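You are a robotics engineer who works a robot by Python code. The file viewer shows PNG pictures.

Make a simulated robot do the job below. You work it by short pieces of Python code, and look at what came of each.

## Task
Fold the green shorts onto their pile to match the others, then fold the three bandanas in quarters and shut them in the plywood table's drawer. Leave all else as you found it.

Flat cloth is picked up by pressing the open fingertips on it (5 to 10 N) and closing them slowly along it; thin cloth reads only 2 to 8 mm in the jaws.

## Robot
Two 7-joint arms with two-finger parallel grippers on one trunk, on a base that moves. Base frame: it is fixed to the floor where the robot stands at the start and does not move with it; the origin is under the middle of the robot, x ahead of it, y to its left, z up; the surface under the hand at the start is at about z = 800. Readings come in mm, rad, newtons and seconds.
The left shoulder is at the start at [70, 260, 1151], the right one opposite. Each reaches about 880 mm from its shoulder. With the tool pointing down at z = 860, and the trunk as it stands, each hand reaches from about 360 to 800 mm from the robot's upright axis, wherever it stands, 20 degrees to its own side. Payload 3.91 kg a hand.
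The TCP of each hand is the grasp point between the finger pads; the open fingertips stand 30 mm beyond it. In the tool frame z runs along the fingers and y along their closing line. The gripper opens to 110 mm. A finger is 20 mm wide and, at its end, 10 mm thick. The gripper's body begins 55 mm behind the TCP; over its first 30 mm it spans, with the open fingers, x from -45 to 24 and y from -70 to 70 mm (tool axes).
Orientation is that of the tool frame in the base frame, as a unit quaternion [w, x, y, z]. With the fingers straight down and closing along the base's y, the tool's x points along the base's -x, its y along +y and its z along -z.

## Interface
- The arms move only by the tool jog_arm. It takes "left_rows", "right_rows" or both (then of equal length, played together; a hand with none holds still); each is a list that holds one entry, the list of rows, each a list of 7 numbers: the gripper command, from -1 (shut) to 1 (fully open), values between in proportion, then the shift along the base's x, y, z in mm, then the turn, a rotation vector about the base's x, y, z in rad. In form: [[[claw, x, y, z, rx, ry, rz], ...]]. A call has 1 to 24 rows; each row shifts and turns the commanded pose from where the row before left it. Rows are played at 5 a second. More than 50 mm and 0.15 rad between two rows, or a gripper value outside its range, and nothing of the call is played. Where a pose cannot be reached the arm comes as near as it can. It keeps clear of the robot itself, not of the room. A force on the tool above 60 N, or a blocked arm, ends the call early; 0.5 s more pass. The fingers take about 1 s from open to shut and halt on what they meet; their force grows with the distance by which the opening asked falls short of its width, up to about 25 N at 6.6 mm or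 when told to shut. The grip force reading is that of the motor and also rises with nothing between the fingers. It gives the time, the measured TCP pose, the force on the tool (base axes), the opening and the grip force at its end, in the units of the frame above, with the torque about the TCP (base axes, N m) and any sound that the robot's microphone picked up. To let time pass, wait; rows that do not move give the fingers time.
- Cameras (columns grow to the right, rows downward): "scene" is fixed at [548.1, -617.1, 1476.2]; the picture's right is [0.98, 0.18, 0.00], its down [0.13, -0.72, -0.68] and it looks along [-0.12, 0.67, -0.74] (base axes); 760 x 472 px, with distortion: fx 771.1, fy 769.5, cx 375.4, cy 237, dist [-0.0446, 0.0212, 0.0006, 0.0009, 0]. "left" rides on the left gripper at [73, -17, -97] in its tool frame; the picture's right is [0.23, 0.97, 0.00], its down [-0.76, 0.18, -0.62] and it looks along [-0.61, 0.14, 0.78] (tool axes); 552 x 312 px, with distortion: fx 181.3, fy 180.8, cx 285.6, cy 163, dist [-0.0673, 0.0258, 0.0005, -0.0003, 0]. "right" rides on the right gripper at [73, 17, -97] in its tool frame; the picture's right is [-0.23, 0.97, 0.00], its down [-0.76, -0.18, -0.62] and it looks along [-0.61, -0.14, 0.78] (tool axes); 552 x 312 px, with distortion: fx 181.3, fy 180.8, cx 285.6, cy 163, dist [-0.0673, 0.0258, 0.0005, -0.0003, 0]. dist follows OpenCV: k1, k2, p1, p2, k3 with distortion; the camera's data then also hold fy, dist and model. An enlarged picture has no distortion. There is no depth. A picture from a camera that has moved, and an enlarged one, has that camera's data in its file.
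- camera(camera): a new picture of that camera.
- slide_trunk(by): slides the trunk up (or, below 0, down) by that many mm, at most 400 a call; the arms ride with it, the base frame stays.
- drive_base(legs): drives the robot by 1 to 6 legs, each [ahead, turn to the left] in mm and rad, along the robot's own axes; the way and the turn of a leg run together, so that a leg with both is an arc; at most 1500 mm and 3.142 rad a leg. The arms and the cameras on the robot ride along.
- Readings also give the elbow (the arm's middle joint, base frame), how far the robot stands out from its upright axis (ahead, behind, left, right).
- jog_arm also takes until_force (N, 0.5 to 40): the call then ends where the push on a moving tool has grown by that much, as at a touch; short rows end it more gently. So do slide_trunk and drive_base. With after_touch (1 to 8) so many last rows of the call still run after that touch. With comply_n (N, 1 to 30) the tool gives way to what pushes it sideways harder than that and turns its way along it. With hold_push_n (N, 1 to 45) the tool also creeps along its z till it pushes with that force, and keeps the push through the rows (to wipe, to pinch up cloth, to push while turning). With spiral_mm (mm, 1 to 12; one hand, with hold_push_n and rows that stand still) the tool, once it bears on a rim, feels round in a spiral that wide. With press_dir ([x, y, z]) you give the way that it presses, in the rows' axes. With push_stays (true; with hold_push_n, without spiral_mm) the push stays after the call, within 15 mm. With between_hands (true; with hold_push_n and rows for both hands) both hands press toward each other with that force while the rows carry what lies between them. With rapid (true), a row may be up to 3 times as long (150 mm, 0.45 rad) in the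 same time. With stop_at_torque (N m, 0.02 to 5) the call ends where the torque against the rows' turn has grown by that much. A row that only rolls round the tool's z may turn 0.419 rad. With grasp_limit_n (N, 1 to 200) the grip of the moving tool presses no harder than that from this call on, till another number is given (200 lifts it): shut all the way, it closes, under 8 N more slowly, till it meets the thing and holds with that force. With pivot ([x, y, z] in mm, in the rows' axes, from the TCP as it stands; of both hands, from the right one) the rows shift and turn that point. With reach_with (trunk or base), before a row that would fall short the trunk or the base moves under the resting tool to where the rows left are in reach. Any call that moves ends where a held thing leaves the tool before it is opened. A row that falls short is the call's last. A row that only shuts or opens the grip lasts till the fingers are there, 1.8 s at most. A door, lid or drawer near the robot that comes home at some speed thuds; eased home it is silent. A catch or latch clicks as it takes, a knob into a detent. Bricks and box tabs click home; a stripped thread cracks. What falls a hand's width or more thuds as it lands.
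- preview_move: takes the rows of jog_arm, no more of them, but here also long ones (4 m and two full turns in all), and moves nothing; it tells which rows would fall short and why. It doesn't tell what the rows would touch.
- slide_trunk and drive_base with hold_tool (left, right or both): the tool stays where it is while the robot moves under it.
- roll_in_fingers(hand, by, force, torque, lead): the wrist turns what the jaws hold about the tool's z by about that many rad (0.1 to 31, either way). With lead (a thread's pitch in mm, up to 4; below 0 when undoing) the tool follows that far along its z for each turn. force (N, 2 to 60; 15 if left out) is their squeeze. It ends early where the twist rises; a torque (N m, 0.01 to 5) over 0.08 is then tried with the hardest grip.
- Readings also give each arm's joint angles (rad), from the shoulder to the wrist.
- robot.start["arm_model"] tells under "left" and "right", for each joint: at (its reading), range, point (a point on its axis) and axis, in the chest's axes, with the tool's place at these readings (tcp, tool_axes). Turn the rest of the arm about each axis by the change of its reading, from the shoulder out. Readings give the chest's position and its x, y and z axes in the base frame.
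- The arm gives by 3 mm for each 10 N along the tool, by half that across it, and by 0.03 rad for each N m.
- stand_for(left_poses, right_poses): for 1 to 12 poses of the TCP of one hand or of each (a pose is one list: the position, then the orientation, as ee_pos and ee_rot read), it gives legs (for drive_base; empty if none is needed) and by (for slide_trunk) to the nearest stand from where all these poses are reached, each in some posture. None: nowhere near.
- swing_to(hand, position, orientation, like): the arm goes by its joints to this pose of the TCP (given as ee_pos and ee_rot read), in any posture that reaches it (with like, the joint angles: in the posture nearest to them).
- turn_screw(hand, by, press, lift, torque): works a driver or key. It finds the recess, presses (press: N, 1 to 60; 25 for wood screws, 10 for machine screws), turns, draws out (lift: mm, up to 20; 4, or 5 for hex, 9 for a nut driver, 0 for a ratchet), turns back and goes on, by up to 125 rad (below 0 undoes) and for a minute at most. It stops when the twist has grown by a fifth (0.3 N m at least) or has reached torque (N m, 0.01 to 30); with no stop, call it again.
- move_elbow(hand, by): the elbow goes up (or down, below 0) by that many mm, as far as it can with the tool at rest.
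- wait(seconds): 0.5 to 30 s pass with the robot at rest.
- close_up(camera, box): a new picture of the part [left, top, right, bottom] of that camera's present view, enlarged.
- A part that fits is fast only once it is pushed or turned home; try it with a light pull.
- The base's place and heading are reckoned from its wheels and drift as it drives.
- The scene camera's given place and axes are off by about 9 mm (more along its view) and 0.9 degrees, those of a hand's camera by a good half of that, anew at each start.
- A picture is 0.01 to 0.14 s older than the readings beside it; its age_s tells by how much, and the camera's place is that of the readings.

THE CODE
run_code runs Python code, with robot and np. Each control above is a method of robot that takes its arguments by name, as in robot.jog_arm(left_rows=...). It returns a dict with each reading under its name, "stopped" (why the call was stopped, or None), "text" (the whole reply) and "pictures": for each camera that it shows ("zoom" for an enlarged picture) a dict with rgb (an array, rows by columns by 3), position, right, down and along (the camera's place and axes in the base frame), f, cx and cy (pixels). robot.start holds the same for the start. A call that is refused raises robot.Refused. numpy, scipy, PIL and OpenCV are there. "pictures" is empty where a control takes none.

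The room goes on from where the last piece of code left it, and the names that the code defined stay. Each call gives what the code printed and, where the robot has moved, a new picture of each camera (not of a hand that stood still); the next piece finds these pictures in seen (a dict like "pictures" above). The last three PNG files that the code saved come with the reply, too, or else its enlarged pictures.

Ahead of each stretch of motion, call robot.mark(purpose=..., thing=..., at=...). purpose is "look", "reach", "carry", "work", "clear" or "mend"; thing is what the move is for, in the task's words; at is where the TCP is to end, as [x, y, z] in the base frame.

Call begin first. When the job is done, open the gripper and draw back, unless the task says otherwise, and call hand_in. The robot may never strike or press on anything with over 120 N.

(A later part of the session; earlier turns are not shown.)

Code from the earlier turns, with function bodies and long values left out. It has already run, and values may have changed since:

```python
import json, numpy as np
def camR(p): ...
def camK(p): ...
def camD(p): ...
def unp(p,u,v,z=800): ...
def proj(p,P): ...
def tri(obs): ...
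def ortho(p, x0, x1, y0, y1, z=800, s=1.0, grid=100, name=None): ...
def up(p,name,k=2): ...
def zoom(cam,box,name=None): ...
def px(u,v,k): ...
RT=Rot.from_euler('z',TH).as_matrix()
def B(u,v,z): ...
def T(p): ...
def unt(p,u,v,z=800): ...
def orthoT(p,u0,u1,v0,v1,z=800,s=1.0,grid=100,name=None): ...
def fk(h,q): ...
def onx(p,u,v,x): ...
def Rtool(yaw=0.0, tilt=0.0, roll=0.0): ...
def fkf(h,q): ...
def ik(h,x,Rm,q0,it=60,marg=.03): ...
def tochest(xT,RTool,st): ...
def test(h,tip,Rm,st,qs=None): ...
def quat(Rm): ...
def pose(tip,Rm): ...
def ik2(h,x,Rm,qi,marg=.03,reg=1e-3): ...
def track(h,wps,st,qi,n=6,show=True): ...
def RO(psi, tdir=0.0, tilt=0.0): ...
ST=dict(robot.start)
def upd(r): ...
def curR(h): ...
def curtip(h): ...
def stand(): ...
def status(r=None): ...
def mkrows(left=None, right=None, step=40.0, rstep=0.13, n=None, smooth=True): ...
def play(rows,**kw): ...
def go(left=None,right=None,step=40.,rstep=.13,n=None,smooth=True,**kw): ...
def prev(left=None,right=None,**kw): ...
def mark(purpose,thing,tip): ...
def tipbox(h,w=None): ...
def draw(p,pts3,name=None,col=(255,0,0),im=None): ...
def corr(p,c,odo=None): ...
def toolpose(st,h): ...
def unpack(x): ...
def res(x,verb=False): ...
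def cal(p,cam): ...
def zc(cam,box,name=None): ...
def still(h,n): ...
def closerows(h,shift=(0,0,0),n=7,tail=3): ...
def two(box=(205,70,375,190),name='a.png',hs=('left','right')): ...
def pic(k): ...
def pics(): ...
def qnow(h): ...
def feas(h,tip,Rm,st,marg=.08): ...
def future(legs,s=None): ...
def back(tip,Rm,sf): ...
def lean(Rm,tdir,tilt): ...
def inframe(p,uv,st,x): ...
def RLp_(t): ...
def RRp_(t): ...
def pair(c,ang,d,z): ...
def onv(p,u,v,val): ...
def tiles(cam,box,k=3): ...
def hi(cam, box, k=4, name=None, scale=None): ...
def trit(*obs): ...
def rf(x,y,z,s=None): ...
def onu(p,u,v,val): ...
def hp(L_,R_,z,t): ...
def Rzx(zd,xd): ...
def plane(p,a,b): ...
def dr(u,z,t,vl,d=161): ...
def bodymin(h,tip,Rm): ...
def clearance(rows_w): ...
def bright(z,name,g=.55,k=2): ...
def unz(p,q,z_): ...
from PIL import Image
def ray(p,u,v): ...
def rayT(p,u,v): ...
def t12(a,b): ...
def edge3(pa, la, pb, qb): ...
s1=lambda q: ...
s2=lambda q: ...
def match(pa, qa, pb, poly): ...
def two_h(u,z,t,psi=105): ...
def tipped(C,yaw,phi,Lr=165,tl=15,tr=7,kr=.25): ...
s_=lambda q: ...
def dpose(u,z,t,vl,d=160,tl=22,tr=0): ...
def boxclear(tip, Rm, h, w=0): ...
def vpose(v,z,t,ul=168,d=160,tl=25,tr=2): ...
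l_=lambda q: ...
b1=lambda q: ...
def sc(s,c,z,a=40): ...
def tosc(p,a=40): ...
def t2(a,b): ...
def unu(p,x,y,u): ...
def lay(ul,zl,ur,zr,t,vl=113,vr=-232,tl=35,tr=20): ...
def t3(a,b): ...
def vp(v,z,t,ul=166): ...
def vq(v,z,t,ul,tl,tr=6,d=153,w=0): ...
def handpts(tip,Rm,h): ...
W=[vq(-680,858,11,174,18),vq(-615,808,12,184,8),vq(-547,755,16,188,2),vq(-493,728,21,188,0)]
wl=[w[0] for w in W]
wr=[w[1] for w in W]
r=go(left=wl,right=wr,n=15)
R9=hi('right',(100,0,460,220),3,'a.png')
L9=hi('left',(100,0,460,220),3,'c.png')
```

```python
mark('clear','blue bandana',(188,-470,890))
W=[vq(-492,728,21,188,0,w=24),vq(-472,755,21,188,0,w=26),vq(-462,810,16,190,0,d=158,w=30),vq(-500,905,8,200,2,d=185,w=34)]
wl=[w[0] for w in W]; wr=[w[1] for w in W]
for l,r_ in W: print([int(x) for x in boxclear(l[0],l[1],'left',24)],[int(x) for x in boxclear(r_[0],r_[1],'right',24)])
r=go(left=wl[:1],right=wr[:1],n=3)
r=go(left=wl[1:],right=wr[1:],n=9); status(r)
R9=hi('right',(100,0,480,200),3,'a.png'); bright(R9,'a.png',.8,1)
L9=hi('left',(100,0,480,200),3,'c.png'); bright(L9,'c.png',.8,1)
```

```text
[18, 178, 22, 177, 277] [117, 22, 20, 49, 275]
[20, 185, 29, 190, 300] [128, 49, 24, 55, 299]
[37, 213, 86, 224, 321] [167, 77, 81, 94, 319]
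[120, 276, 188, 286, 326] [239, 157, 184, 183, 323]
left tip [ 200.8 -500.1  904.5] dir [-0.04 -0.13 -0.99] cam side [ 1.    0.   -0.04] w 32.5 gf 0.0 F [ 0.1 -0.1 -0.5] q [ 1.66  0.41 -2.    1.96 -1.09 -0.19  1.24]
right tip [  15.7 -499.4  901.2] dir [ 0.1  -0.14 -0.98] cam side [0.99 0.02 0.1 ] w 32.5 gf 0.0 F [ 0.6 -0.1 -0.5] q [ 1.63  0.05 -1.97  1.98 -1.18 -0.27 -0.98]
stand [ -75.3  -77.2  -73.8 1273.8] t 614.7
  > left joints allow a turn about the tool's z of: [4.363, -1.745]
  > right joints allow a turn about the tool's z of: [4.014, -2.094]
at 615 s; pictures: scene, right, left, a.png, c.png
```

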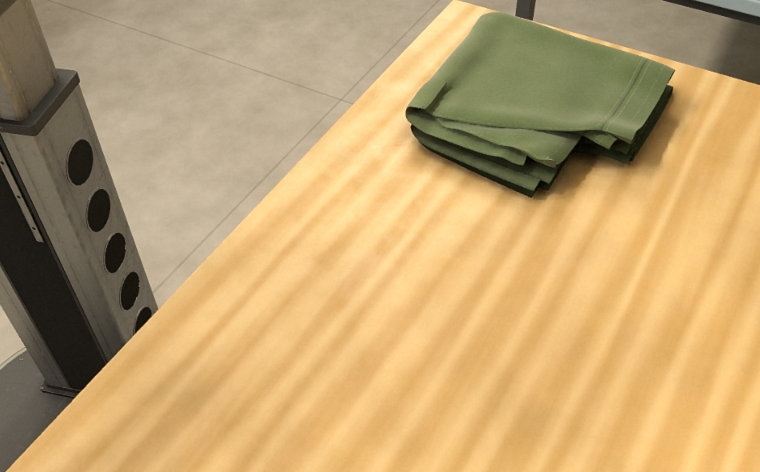

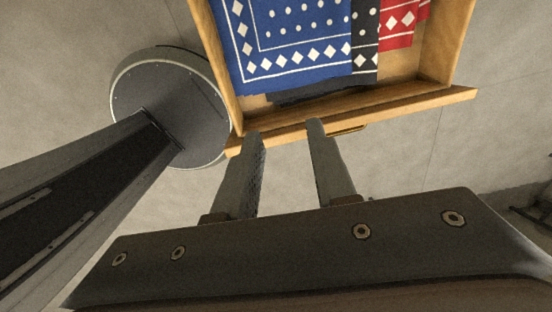

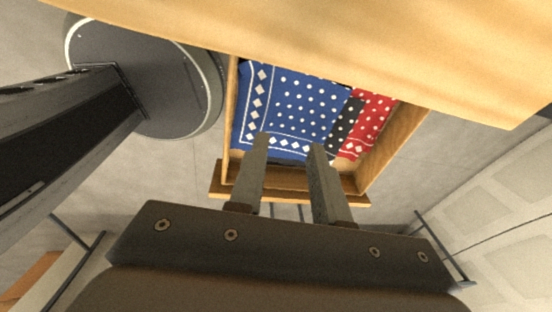

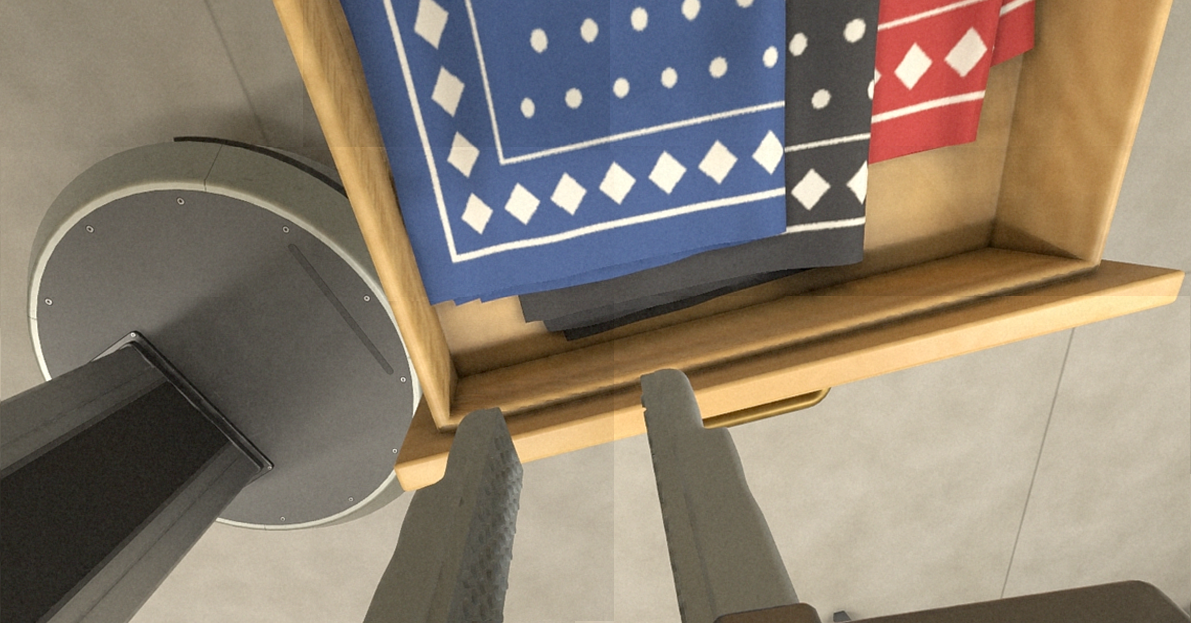

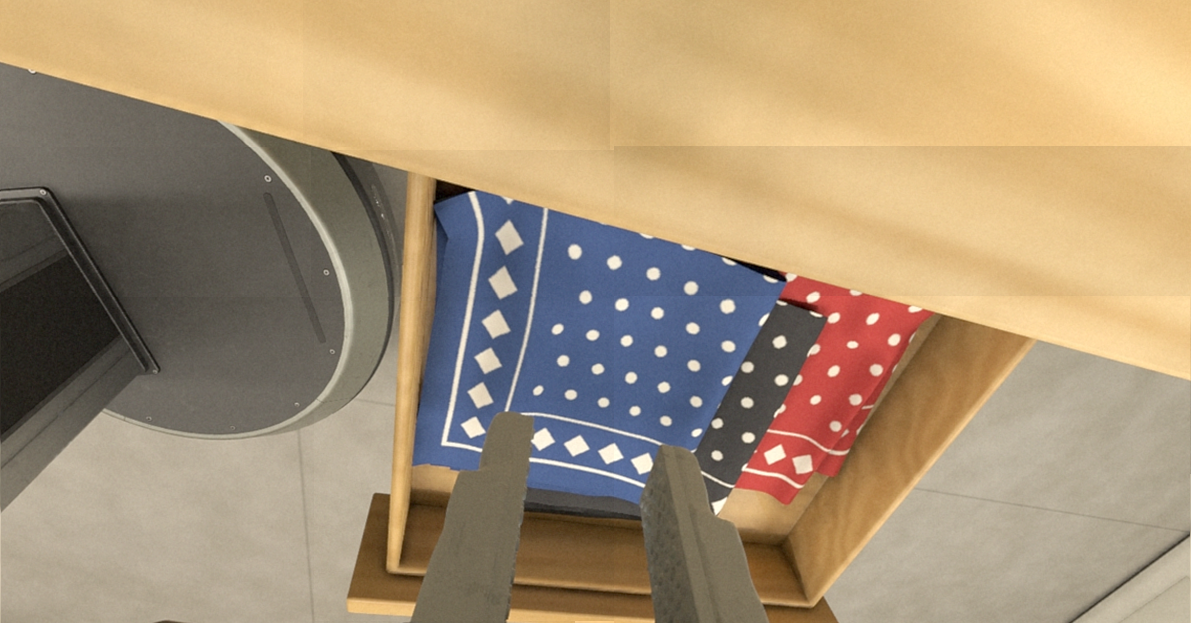

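```python
for nm,a,b in [('corner',(430,304),(412,463)),('lc',(455,260),(443,443)),('d1',(477,212),(473,427)),('d7',(768,152),(676,475)),('d6',(717,161),(643,462)),('dot',(771,56),(694,405))]:
    print(nm,trit((R9,*a),(L9,*b)))
Z=zc('left',(215,40,345,130)); bright(Z,'a.png',.8,2)
orthoT(L9,-60,260,-820,-400,700,2.5,50,'b.png')
print([unt(L9,437,203,z).round() for z in (690,705,720,733)])
```

```text
corner (array([  21.3, -437.1,  685. ]), array([1.6, 1.6]))
lc (array([  39.4, -458.1,  679.9]), array([1.4, 1.4]))
d1 (array([  59.4, -478. ,  683.6]), array([1.3, 1.3]))
d7 (array([  51.1, -634.5,  699.1]), array([2.4, 2.4]))
d6 (array([  52.8, -609.5,  689.9]), array([1.5, 1.5]))
dot (array([  92. , -650. ,  659.6]), array([2., 2.]))
[array([ 202., -445.,  690.]), array([ 205., -446.,  705.]), array([ 209., -447.,  720.]), array([ 212., -447.,  733.])]
at 615 s; pictures: a.png, b.png
```

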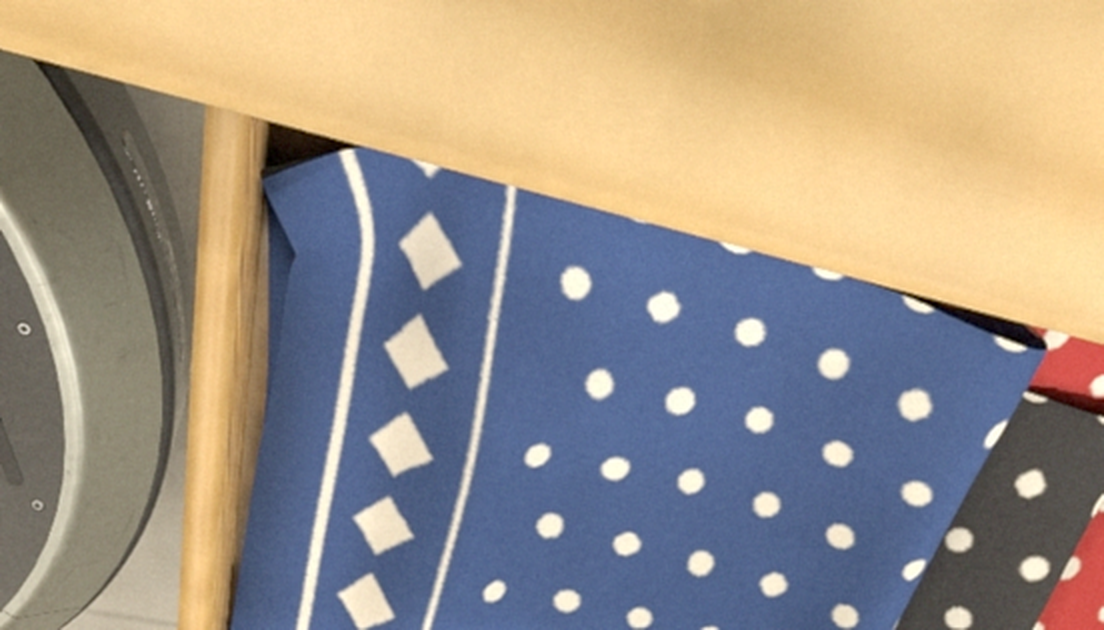

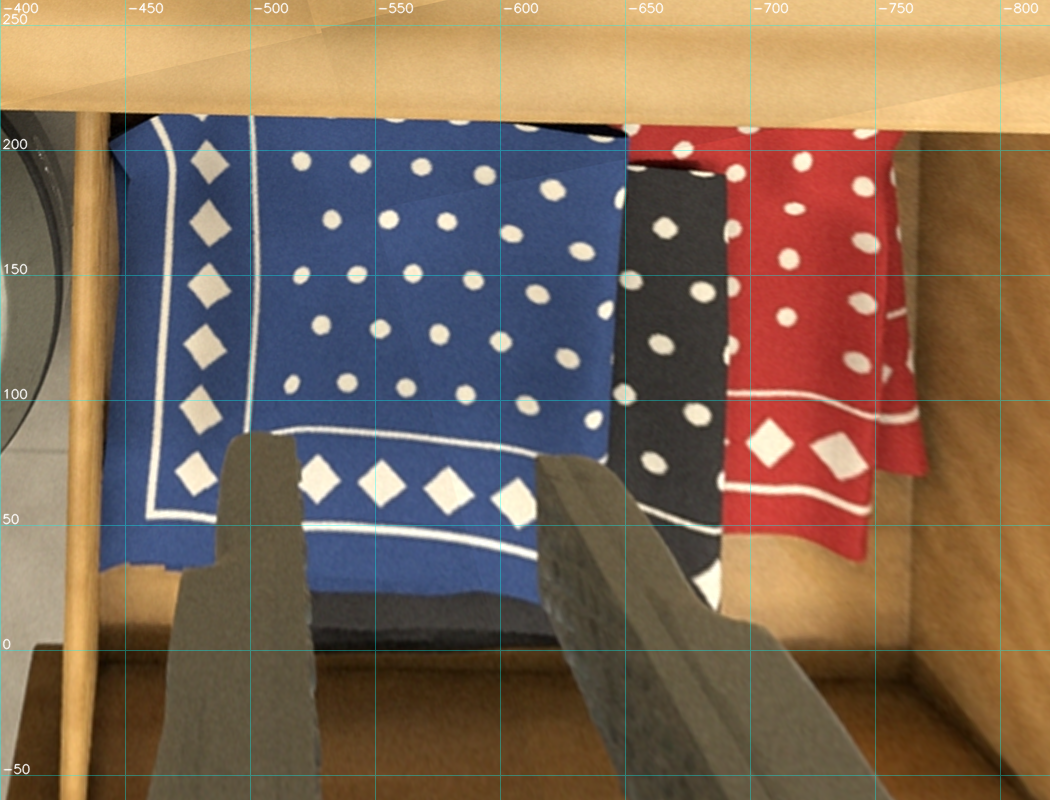

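```python
print([unt(R9,*q,711).round() for q in [(715,421),(760,412),(815,400),(826,392)]])
print('panel',[unt(R9,*q,762).round() for q in [(402,490),(1178,300),(395,468),(1186,270)]])
Rh=Rzx((1,-.023,-.2),(-.023,-1,0))
path=[((-60,-560,930),RO(150,0,20)),((-140,-610,820),Rzx((.85,0,-.5),(0,-1,0))),((-130,-606,722),Rh),((-80,-606.6,708),Rh),((80,-610,708),Rh),((230,-613,707.5),Rh)]
s0=stand()
for dz in (0,-80,-150):
    print('dz',dz); track('right',path,(s0[0],s0[1],s0[2],s0[3]+dz),qnow('right'))
```

```text
[array([ -86., -586.,  711.]), array([ -88., -615.,  711.]), array([ -90., -651.,  711.]), array([ -86., -658.,  711.])]
panel [array([ -53., -401.,  762.]), array([ -62., -820.,  762.]), array([ -40., -403.,  762.]), array([ -46., -819.,  762.])]
dz 0
right [ -60 -560  930] err 0 worst 0 [ 1.6   0.57 -1.87  2.05 -0.96 -0.17 -0.92] elbow [ 404. -440.   -0.]
right [-140 -610  820] err 0 worst 0 [ 0.94  0.96 -1.7   1.62 -0.16  0.36 -0.74] elbow [ 262. -553. -146.]
right [-130 -606  722] err 0 worst 0 [ 0.57  0.66 -1.53  0.96  0.18  0.93 -0.79] elbow [ 244. -467. -266.]
right [ -80. -607.  708.] err 0 worst 0 [ 0.58  0.54 -1.54  0.88  0.17  0.89 -0.79] elbow [ 259. -429. -283.]
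right [  80 -610  708] err 0 worst 0 [ 0.65  0.2  -1.54  0.63  0.12  0.79 -0.79] elbow [ 300. -306. -298.]
right [ 230. -613.  708.] err 34 worst 34 [ 0.72 -0.2  -1.46  0.18 -0.    0.79 -0.86] elbow [ 312. -154. -272.]
dz -80
right [ -60 -560  930] err 0 worst 0 [ 1.76  0.59 -1.8   2.13 -1.05 -0.01 -0.8 ] elbow [ 397. -444.   56.]
right [-140 -610  820] err 0 worst 0 [ 1.1   1.07 -1.72  1.82 -0.24  0.3  -0.63] elbow [ 254. -577.  -98.]
right [-130 -606  722] err 0 worst 0 [ 0.7   0.85 -1.63  1.35  0.2   0.72 -0.72] elbow [ 244. -525. -209.]
right [ -80. -607.  708.] err 0 worst 0 [ 0.71  0.74 -1.63  1.29  0.19  0.66 -0.72] elbow [ 263. -493. -229.]
right [  80 -610  708] err 0 worst 0 [ 0.76  0.42 -1.62  1.14  0.14  0.49 -0.7 ] elbow [ 316. -386. -259.]
right [ 230. -613.  708.] err 0 worst 0 [ 0.8  -0.01 -1.59  0.65  0.09  0.56 -0.67] elbow [ 342. -226. -263.]
dz -150
right [ -60 -560  930] err 0 worst 0 [ 1.9   0.6  -1.72  2.14 -1.11  0.15 -0.73] elbow [ 384. -447.  102.]
right [-140 -610  820] err 0 worst 0 [ 1.25  1.14 -1.7   1.96 -0.33  0.27 -0.51] elbow [ 245. -591.  -61.]
right [-130 -606  722] err 0 worst 0 [ 0.83  0.98 -1.68  1.59  0.18  0.6  -0.66] elbow [ 242. -557. -161.]
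right [ -80. -607.  708.] err 0 worst 0 [ 0.83  0.87 -1.68  1.55  0.17  0.53 -0.67] elbow [ 265. -529. -183.]
right [  80 -610  708] err 0 worst 0 [ 0.88  0.53 -1.65  1.42  0.13  0.32 -0.63] elbow [ 331. -425. -221.]
right [ 230. -613.  708.] err 0 worst 0 [ 0.91  0.15 -1.62  1.04  0.08  0.31 -0.59] elbow [ 368. -284. -234.]
at 615 s; pictures: none, as the robot has not moved
```

```python
mark('reach','drawer handle',(-72,-605,708))
Rpre=Rzx((.88,0,-.46),(0,-1,0))
wr=[((-50,-555,935),RO(145,0,24),38),((-135,-605,925),Rpre,42)]
wl=[((240,-440,1000),RO(185,0,0),40),((300,-330,1070),RO(190,0,0),45)]
p=prev(left=wl,right=wr)
if 'every row is in reach' in p['text']:
    r=go(left=wl,right=wr); 
    r=upd(robot.slide_trunk(by=-120)); status(r)
    wr=[((-135,-605,740),Rzx((1,-.023,-.3),(-.023,-1,0)),42),((-118,-604,718),Rh,42)]
    p=prev(right=wr)
    if 'every row is in reach' in p['text']:
        r=go(right=wr,step=25); status(r)
        R10=pic('right'); bright(R10,'a.png',.8,2)
```

```text
15 rows: left hand would fall short: row 15 (row 15: joint 3, 4 at its end (1 is at the shoulder); short by 8.0 mm and 0.017 rad; the last pose is in reach with the trunk moved by -50.0 mm; with reach_with the robot looks for a place from which the rows are in reach)
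at 615 s; pictures: scene
```

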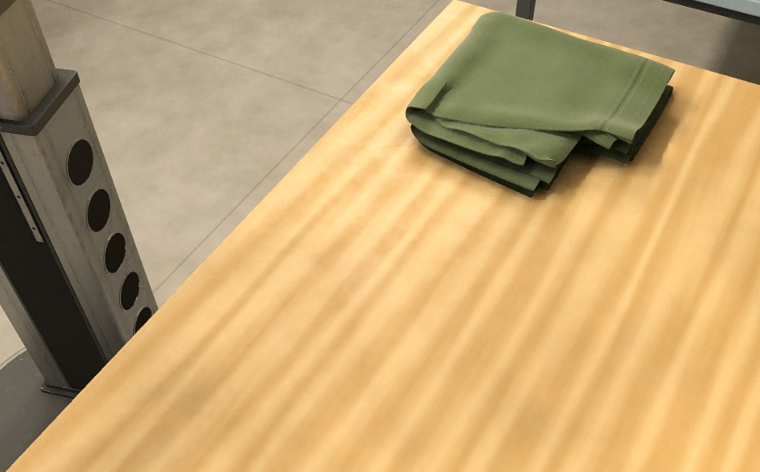

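```python
wr=[((-50,-555,935),RO(145,0,24),38),((-135,-605,925),Rpre,42)]
wl=[((260,-470,1000),RO(182,0,0),40),((340,-420,1080),RO(185,0,0),45)]
p=prev(left=wl,right=wr)
if 'every row is in reach' in p['text']:
    r=go(left=wl,right=wr); 
    r=upd(robot.slide_trunk(by=-120)); status(r)
    wr=[((-135,-605,745),Rzx((1,-.023,-.3),(-.023,-1,0)),42),((-118,-604,718),Rh,42)]
    p=prev(right=wr)
    if 'every row is in reach' in p['text']:
        r=go(right=wr,step=25); status(r)
        R10=pic('right'); bright(R10,'a.png',.8,2)
```

```text
15 rows: every row is in reach
left tip [ 339.6 -420.3  961.1] dir [ 0.01 -0.01 -1.  ] cam side [1.   0.08 0.01] w 43.3 gf 0.0 F [ 0.4 -0.6  0.1] q [ 2.18  0.76 -2.08  2.16 -1.28  0.31  1.13]
right tip [-135.9 -605.   805.9] dir [ 0.89  0.01 -0.46] cam side [ 0.01 -1.   -0.  ] w 41.6 gf 0.1 F [-0.7  0.5 -1.8] q [ 1.11  1.09 -1.69  1.87 -0.23  0.31 -0.61]
stand [ -75.3  -77.2  -73.8 1153.8] t 620.2
3 rows: every row is in reach
left tip [ 339.6 -420.4  960.5] dir [ 0.   -0.01 -1.  ] cam side [1.   0.08 0.  ] w 43.3 gf 0.1 F [ 0.4 -0.4 -0.1] q [ 2.18  0.76 -2.08  2.16 -1.28  0.31  1.13]
right tip [-117.8 -603.4  716.7] dir [ 0.98 -0.03 -0.2 ] cam side [-0.03 -1.    0.  ] w 41.6 gf 0.1 F [-1.5  0.5 -1.8] q [ 0.75  0.9  -1.63  1.49  0.17  0.62 -0.71]
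stand [ -75.3  -77.2  -73.8 1153.8] t 621.8
  > right joints allow a turn about the tool's z of: [4.538, -2.618]
at 622 s; pictures: scene, right, left, a.png
```

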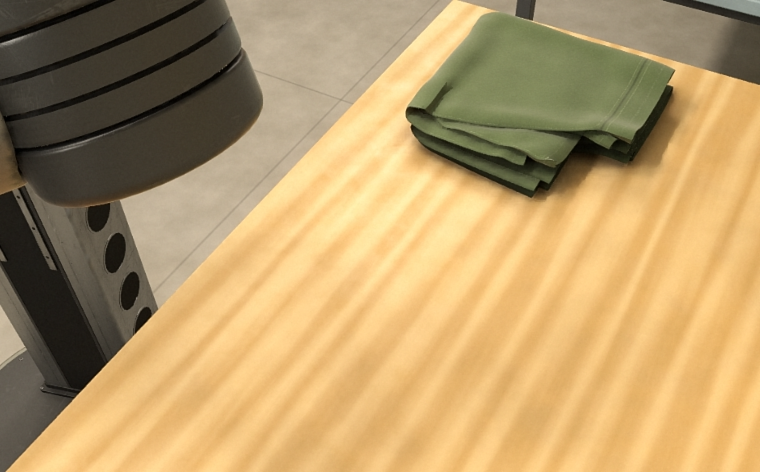

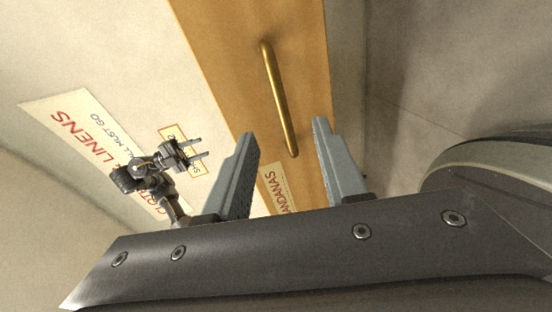

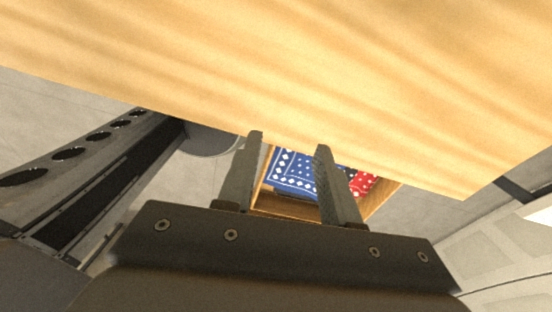

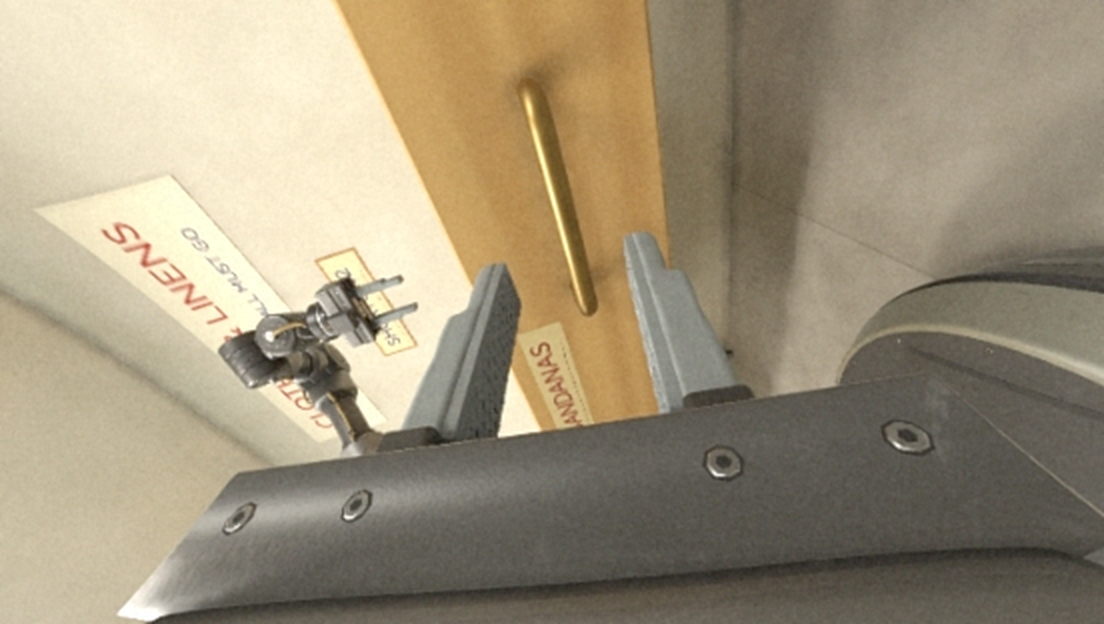

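```python
X,e=trit((R9,818,399),(R10,527/2,95/2)); print(X,e)
print([unu(R10,x/2,y/2,-88).round() for x,y in [(528,100),(556,200),(585,300)]])
if abs(X[2]-711)<6:
    r=go(right=[((-73,-604.5,708),Rh,40)],n=4)
    r=play({'right':[[-1,0,0,0,0,0,0]]*2}); status(r)
```

```text
[ -90.  -656.4  711.3] [3.4 3.4]
[array([ -88., -658.,  713.]), array([ -88., -621.,  712.]), array([ -88., -571.,  711.])]
left tip [ 339.5 -420.6  960.4] dir [ 0.   -0.01 -1.  ] cam side [1.   0.08 0.  ] w 43.3 gf 0.0 F [ 0.5 -0.4  0. ] q [ 2.18  0.76 -2.08  2.16 -1.28  0.31  1.13]
right tip [ -73.3 -605.5  707.1] dir [ 0.98 -0.02 -0.2 ] cam side [-0.02 -1.   -0.  ] w 9.9 gf 25.3 F [-1.3  1.1 -1.9] q [ 0.76  0.8  -1.62  1.45  0.14  0.56 -0.71]
stand [ -75.3  -77.2  -73.8 1153.7] t 623.9
  > right joints allow a turn about the tool's z of: [4.538, -2.793]
at 624 s; pictures: scene, right
```

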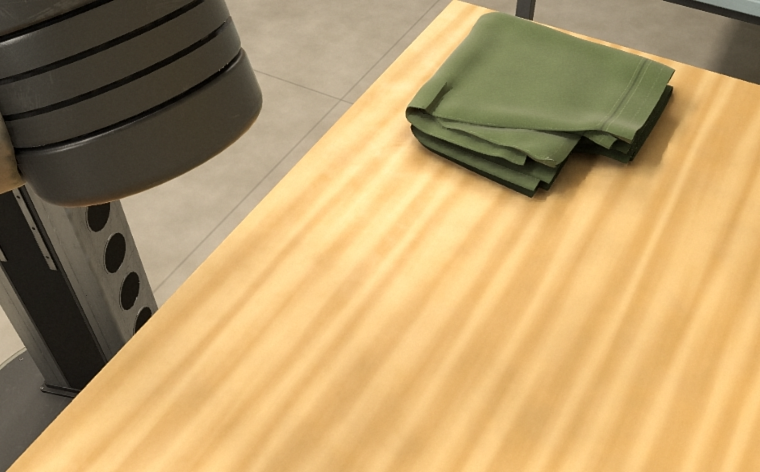

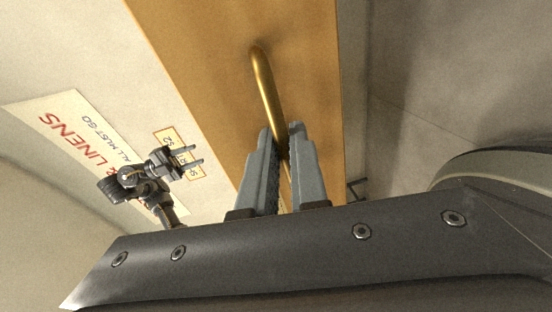

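```python
mark('work','drawer',(233,-612,707))
t0=curtip('right'); dD=np.array([1,-.0215,0])
wr=[(t0+dD*278,curR('right'),0)]
p=prev(right=wr)
if 'every row is in reach' in p['text']:
    r=go(right=wr,n=18,comply_n=8); status(r); print(r['text'][-400:])
    bright(pic('left'),'a.png',.8,2)
```

```text
7 rows: every row is in reach
left tip [ 338.6 -419.5  960.5] dir [ 0.01 -0.01 -1.  ] cam side [1.   0.08 0.  ] w 43.3 gf 0.0 F [ 0.3 -0.6  0. ] q [ 2.17  0.76 -2.08  2.16 -1.28  0.31  1.13]
right tip [ 197.7 -611.1  707.4] dir [ 0.98 -0.02 -0.2 ] cam side [-0.02 -1.    0.  ] w 9.9 gf 24.7 F [-14.6   3.6  -1.4] q [ 0.83  0.18 -1.55  1.02  0.03  0.38 -0.69]
stand [ -75.3  -77.2  -73.8 1153.7] t 628.0
  > right joints allow a turn about the tool's z of: [5.061, -3.142]
85, -1.553, 1.021, 0.03, 0.377, -0.688]
right_elbow: [-417.0, -378.0, 901.0]
right joints allow a turn about the tool's z of: [5.061, -3.142]
trunk travel left (down, up): [-663.0, 277.0]
robot x, y, heading: [-96.8, -47.5, -1.63]
stands out: [640.0, 280.0, 580.0, 370.0]
chest position: [-98.1, -46.3, 1153.7]
chest axes: [[-0.0622, -0.9981, 0.0006], [0.9981, -0.0622, 0.001], [-0.001, 0.0007, 1.0]]
at 628 s; pictures: scene, right, a.png
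```

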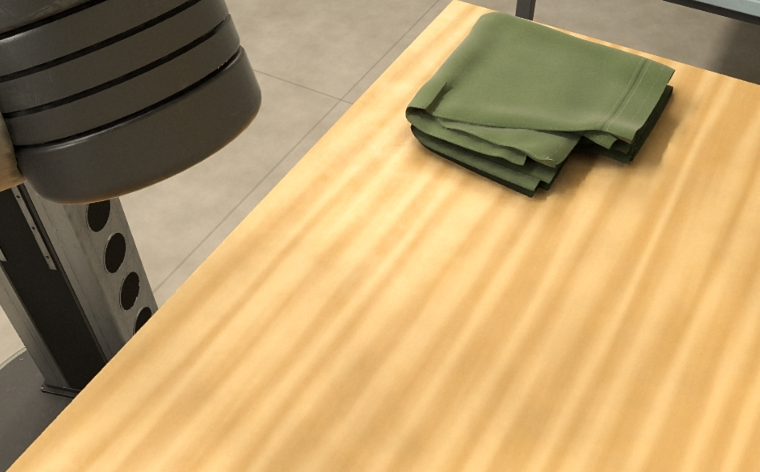

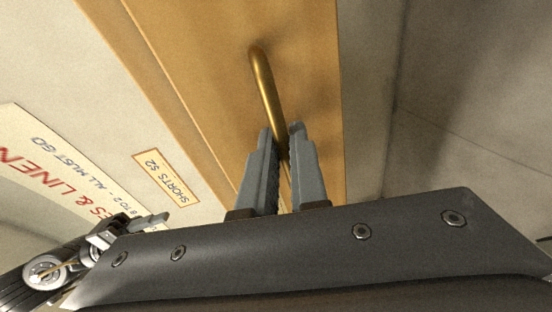

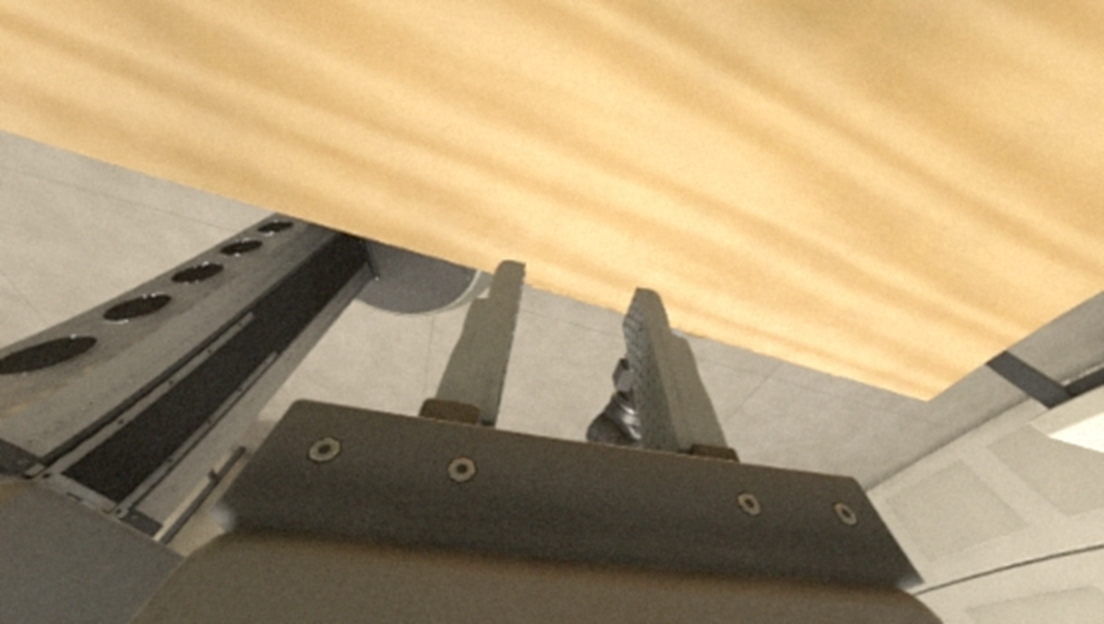

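```python
d=RT@dD*4
rows=[[-1,*map(float,d),0,0,0] for _ in range(12)]
r=play({'right':rows},until_force=9); status(r); print([l for l in r['text'].split('\n') if 'sound' in l.lower() or 'stop' in l.lower()])
bright(pic('right'),'a.png',.8,2)
```

```text
STOPPED: stopped in row 12 (right hand): the force on the tool changed by as much as was asked; the commanded pose now lies on the row's line, as far along as the tool got
left tip [ 340.8 -419.7  959.7] dir [ 0.   -0.01 -1.  ] cam side [1.   0.08 0.  ] w 43.3 gf 0.0 F [ 0.3 -0.3 -0.4] q [ 2.18  0.76 -2.08  2.16 -1.28  0.31  1.13]
right tip [ 238.5 -613.7  705.7] dir [ 0.98 -0.02 -0.2 ] cam side [-0.02 -1.    0.  ] w 9.9 gf 25.2 F [ 4.4 -2.8 -1.9] q [ 0.84  0.06 -1.54  0.86  0.02  0.41 -0.69]
stand [ -75.3  -77.5  -73.6 1153.7] t 631.0
  > right joints allow a turn about the tool's z of: [5.061, -3.142]
  > heard: thud
  > stopped in row 12 (right hand): the force on the tool changed by as much as was asked; the commanded pose now lies on the row's line, as far along as the tool got
["stopped in row 12 (right hand): the force on the tool changed by as much as was asked; the commanded pose now lies on the row's line, as far along as the tool got"]
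at 631 s; pictures: scene, right, a.png
```

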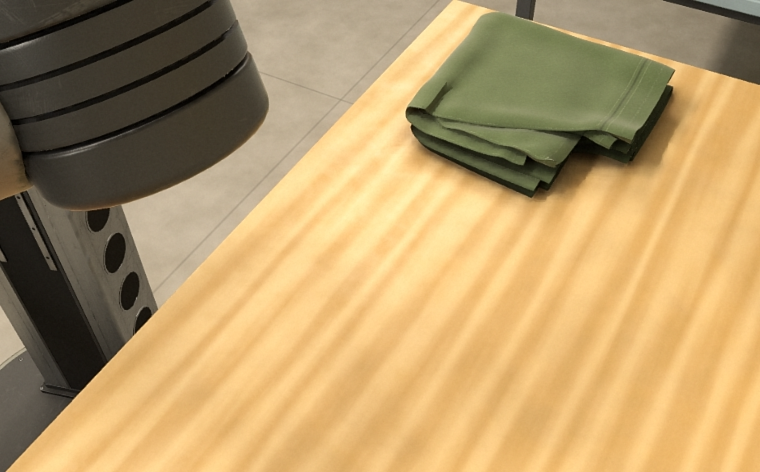

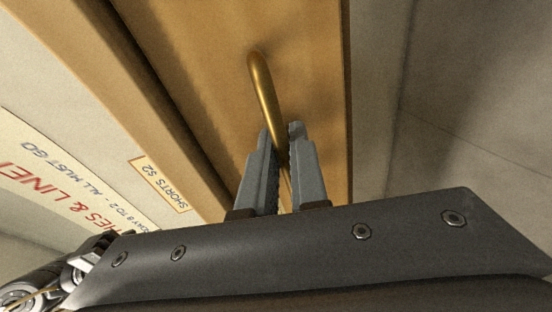

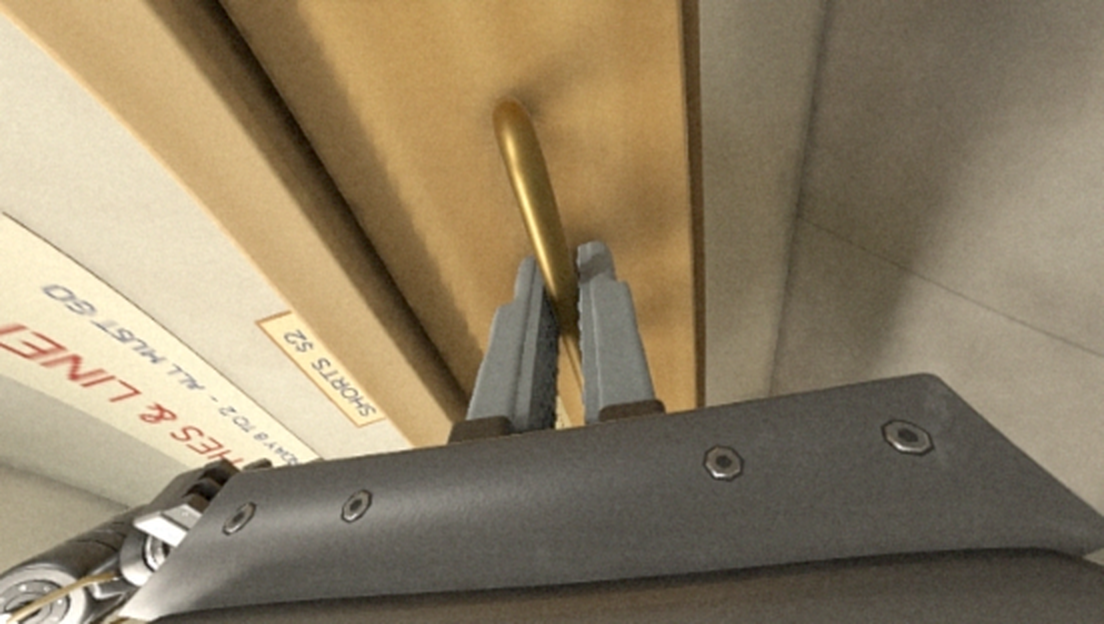

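```python
mark('clear','drawer',(20,-600,830))
t0=curtip('right'); R0=curR('right')
r=go(right=[(t0,R0,42)],n=3)
wr=[(t0+np.array([-60,1,12]),R0,44),(t0+np.array([-150,4,45]),R0,70),((10,-600,830),Rzx((1,-.023,-.35),(-.023,-1,0)),100)]
wl=[(curtip('left'),curR('left'),60),(curtip('left')+[-3,0,10],curR('left'),80),(curtip('left')+[-6,0,20],curR('left'),100)]
p=prev(right=wr,left=wl)
if 'every row is in reach' in p['text']:
    r=go(right=wr,left=wl,n=10); status(r)
    Z=hi('right',(130,0,460,215),3,'a.png'); Image.fromarray(Z['rgb']).rotate(-90,expand=True).save('a.png')
    S=hi('scene',(380,0,700,220),3.5,'b.png')
```

```text
7 rows: every row is in reach
left tip [ 333.3 -420.   979.7] dir [ 0. -0. -1.] cam side [1.   0.08 0.  ] w 100.2 gf 0.1 F [ 0.1 -0.3 -0.3] q [ 2.23  0.74 -2.09  2.16 -1.27  0.37  1.15]
right tip [   7.8 -598.9  831.8] dir [ 0.94 -0.02 -0.33] cam side [-0.02 -1.   -0.  ] w 100.0 gf 0.1 F [-1.3  0.5 -1.8] q [ 0.99  0.82 -1.52  1.86 -0.17  0.1  -0.55]
stand [ -75.2  -77.4  -73.7 1154.1] t 635.6
  > left joints allow a turn about the tool's z of: [4.189, -1.745]
  > right joints allow a turn about the tool's z of: [3.665, -2.618]
at 636 s; pictures: scene, right, left, a.png, b.png
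```

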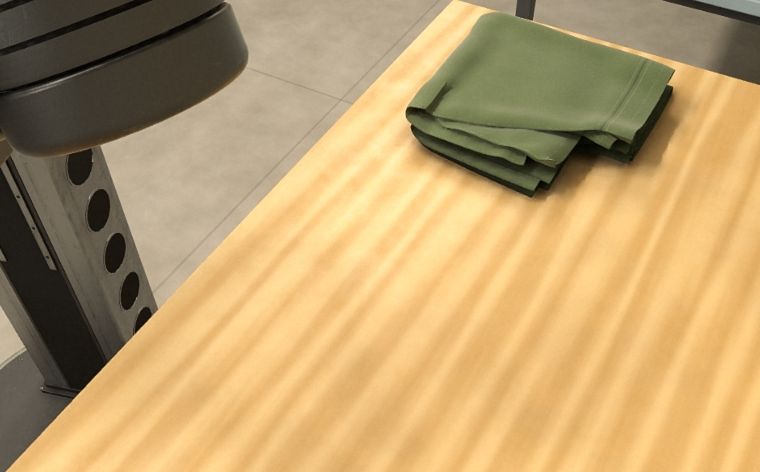

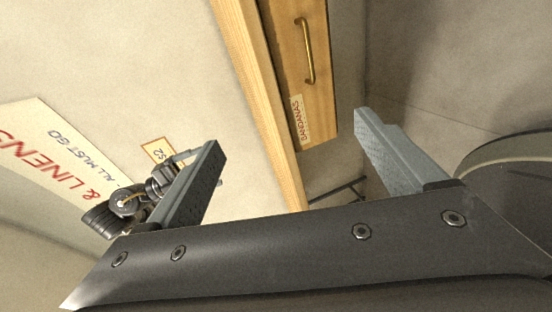

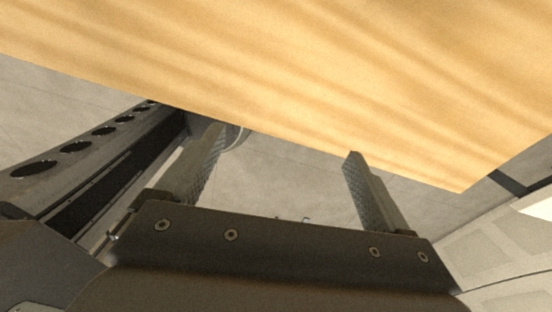

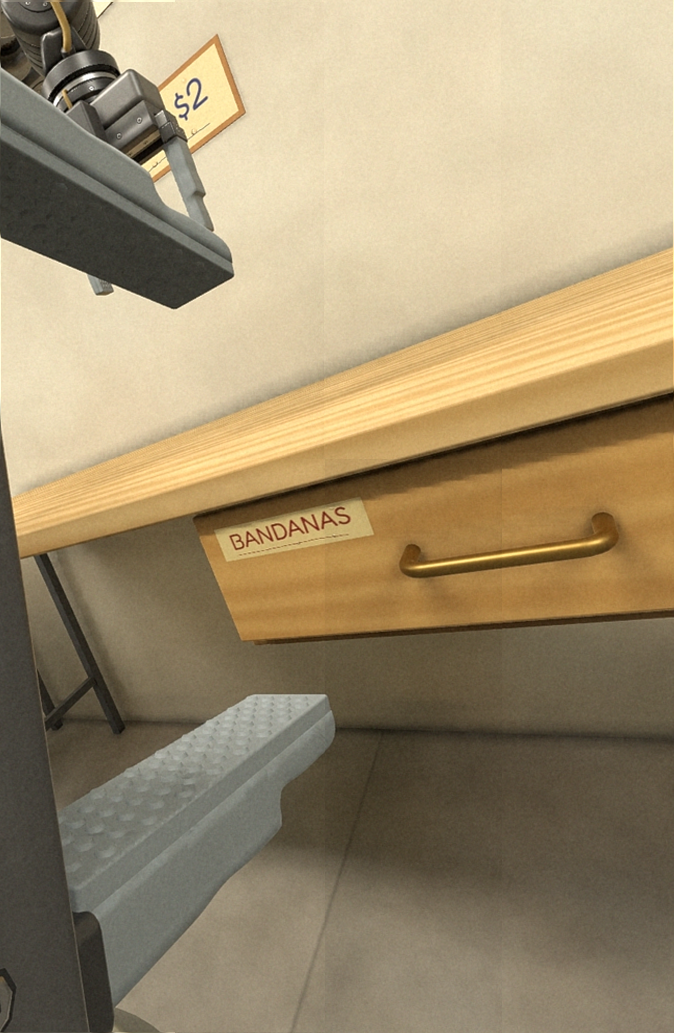

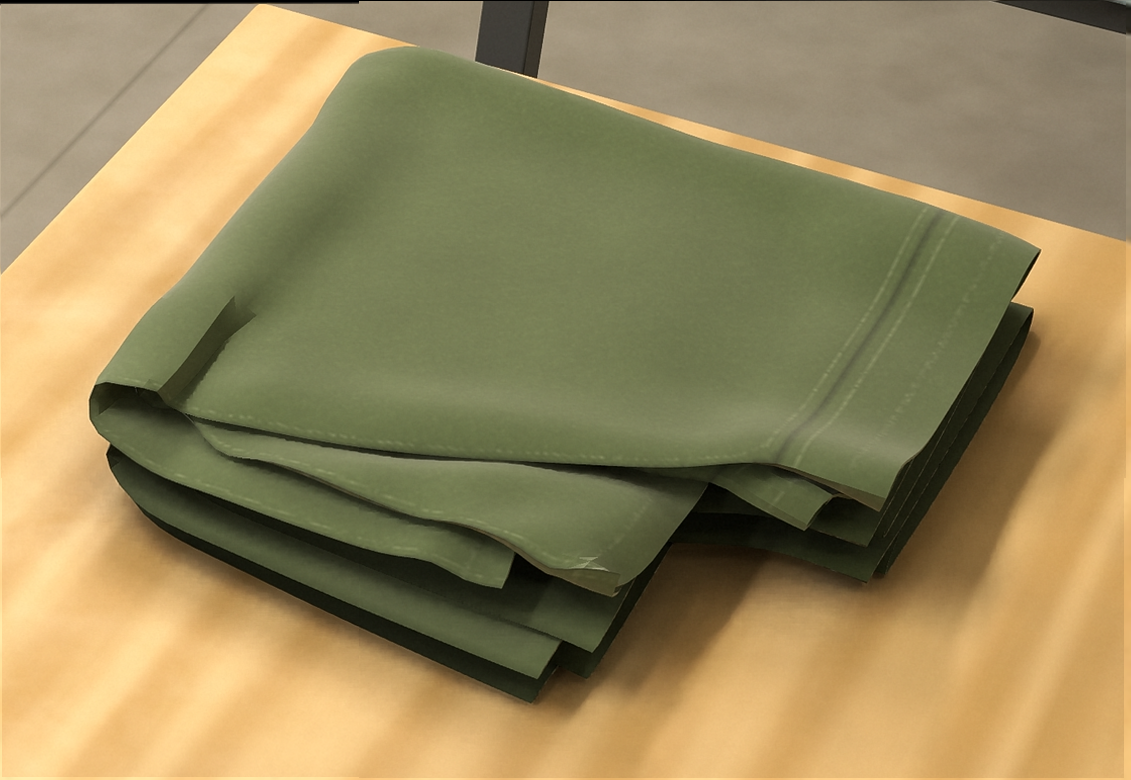

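```python
Hh=Z['rgb'].shape[0]
for xr,yr in [(425,570),(505,557),(590,546)]: print(unt(Z,yr,Hh-1-xr,711.5).round())
print(ST['left_width'],ST['right_width'],ST['left_force'],ST['right_force'])
```

```text
[ 216. -579.  712.]
[ 218. -621.  712.]
[ 216. -659.  712.]
100.2 100.0 [0.0, -0.3, -0.3] [-1.1, 0.9, -1.8]
at 636 s; pictures: none, as the robot has not moved
```

Request:
hand_in()

```text
Handed in.
```

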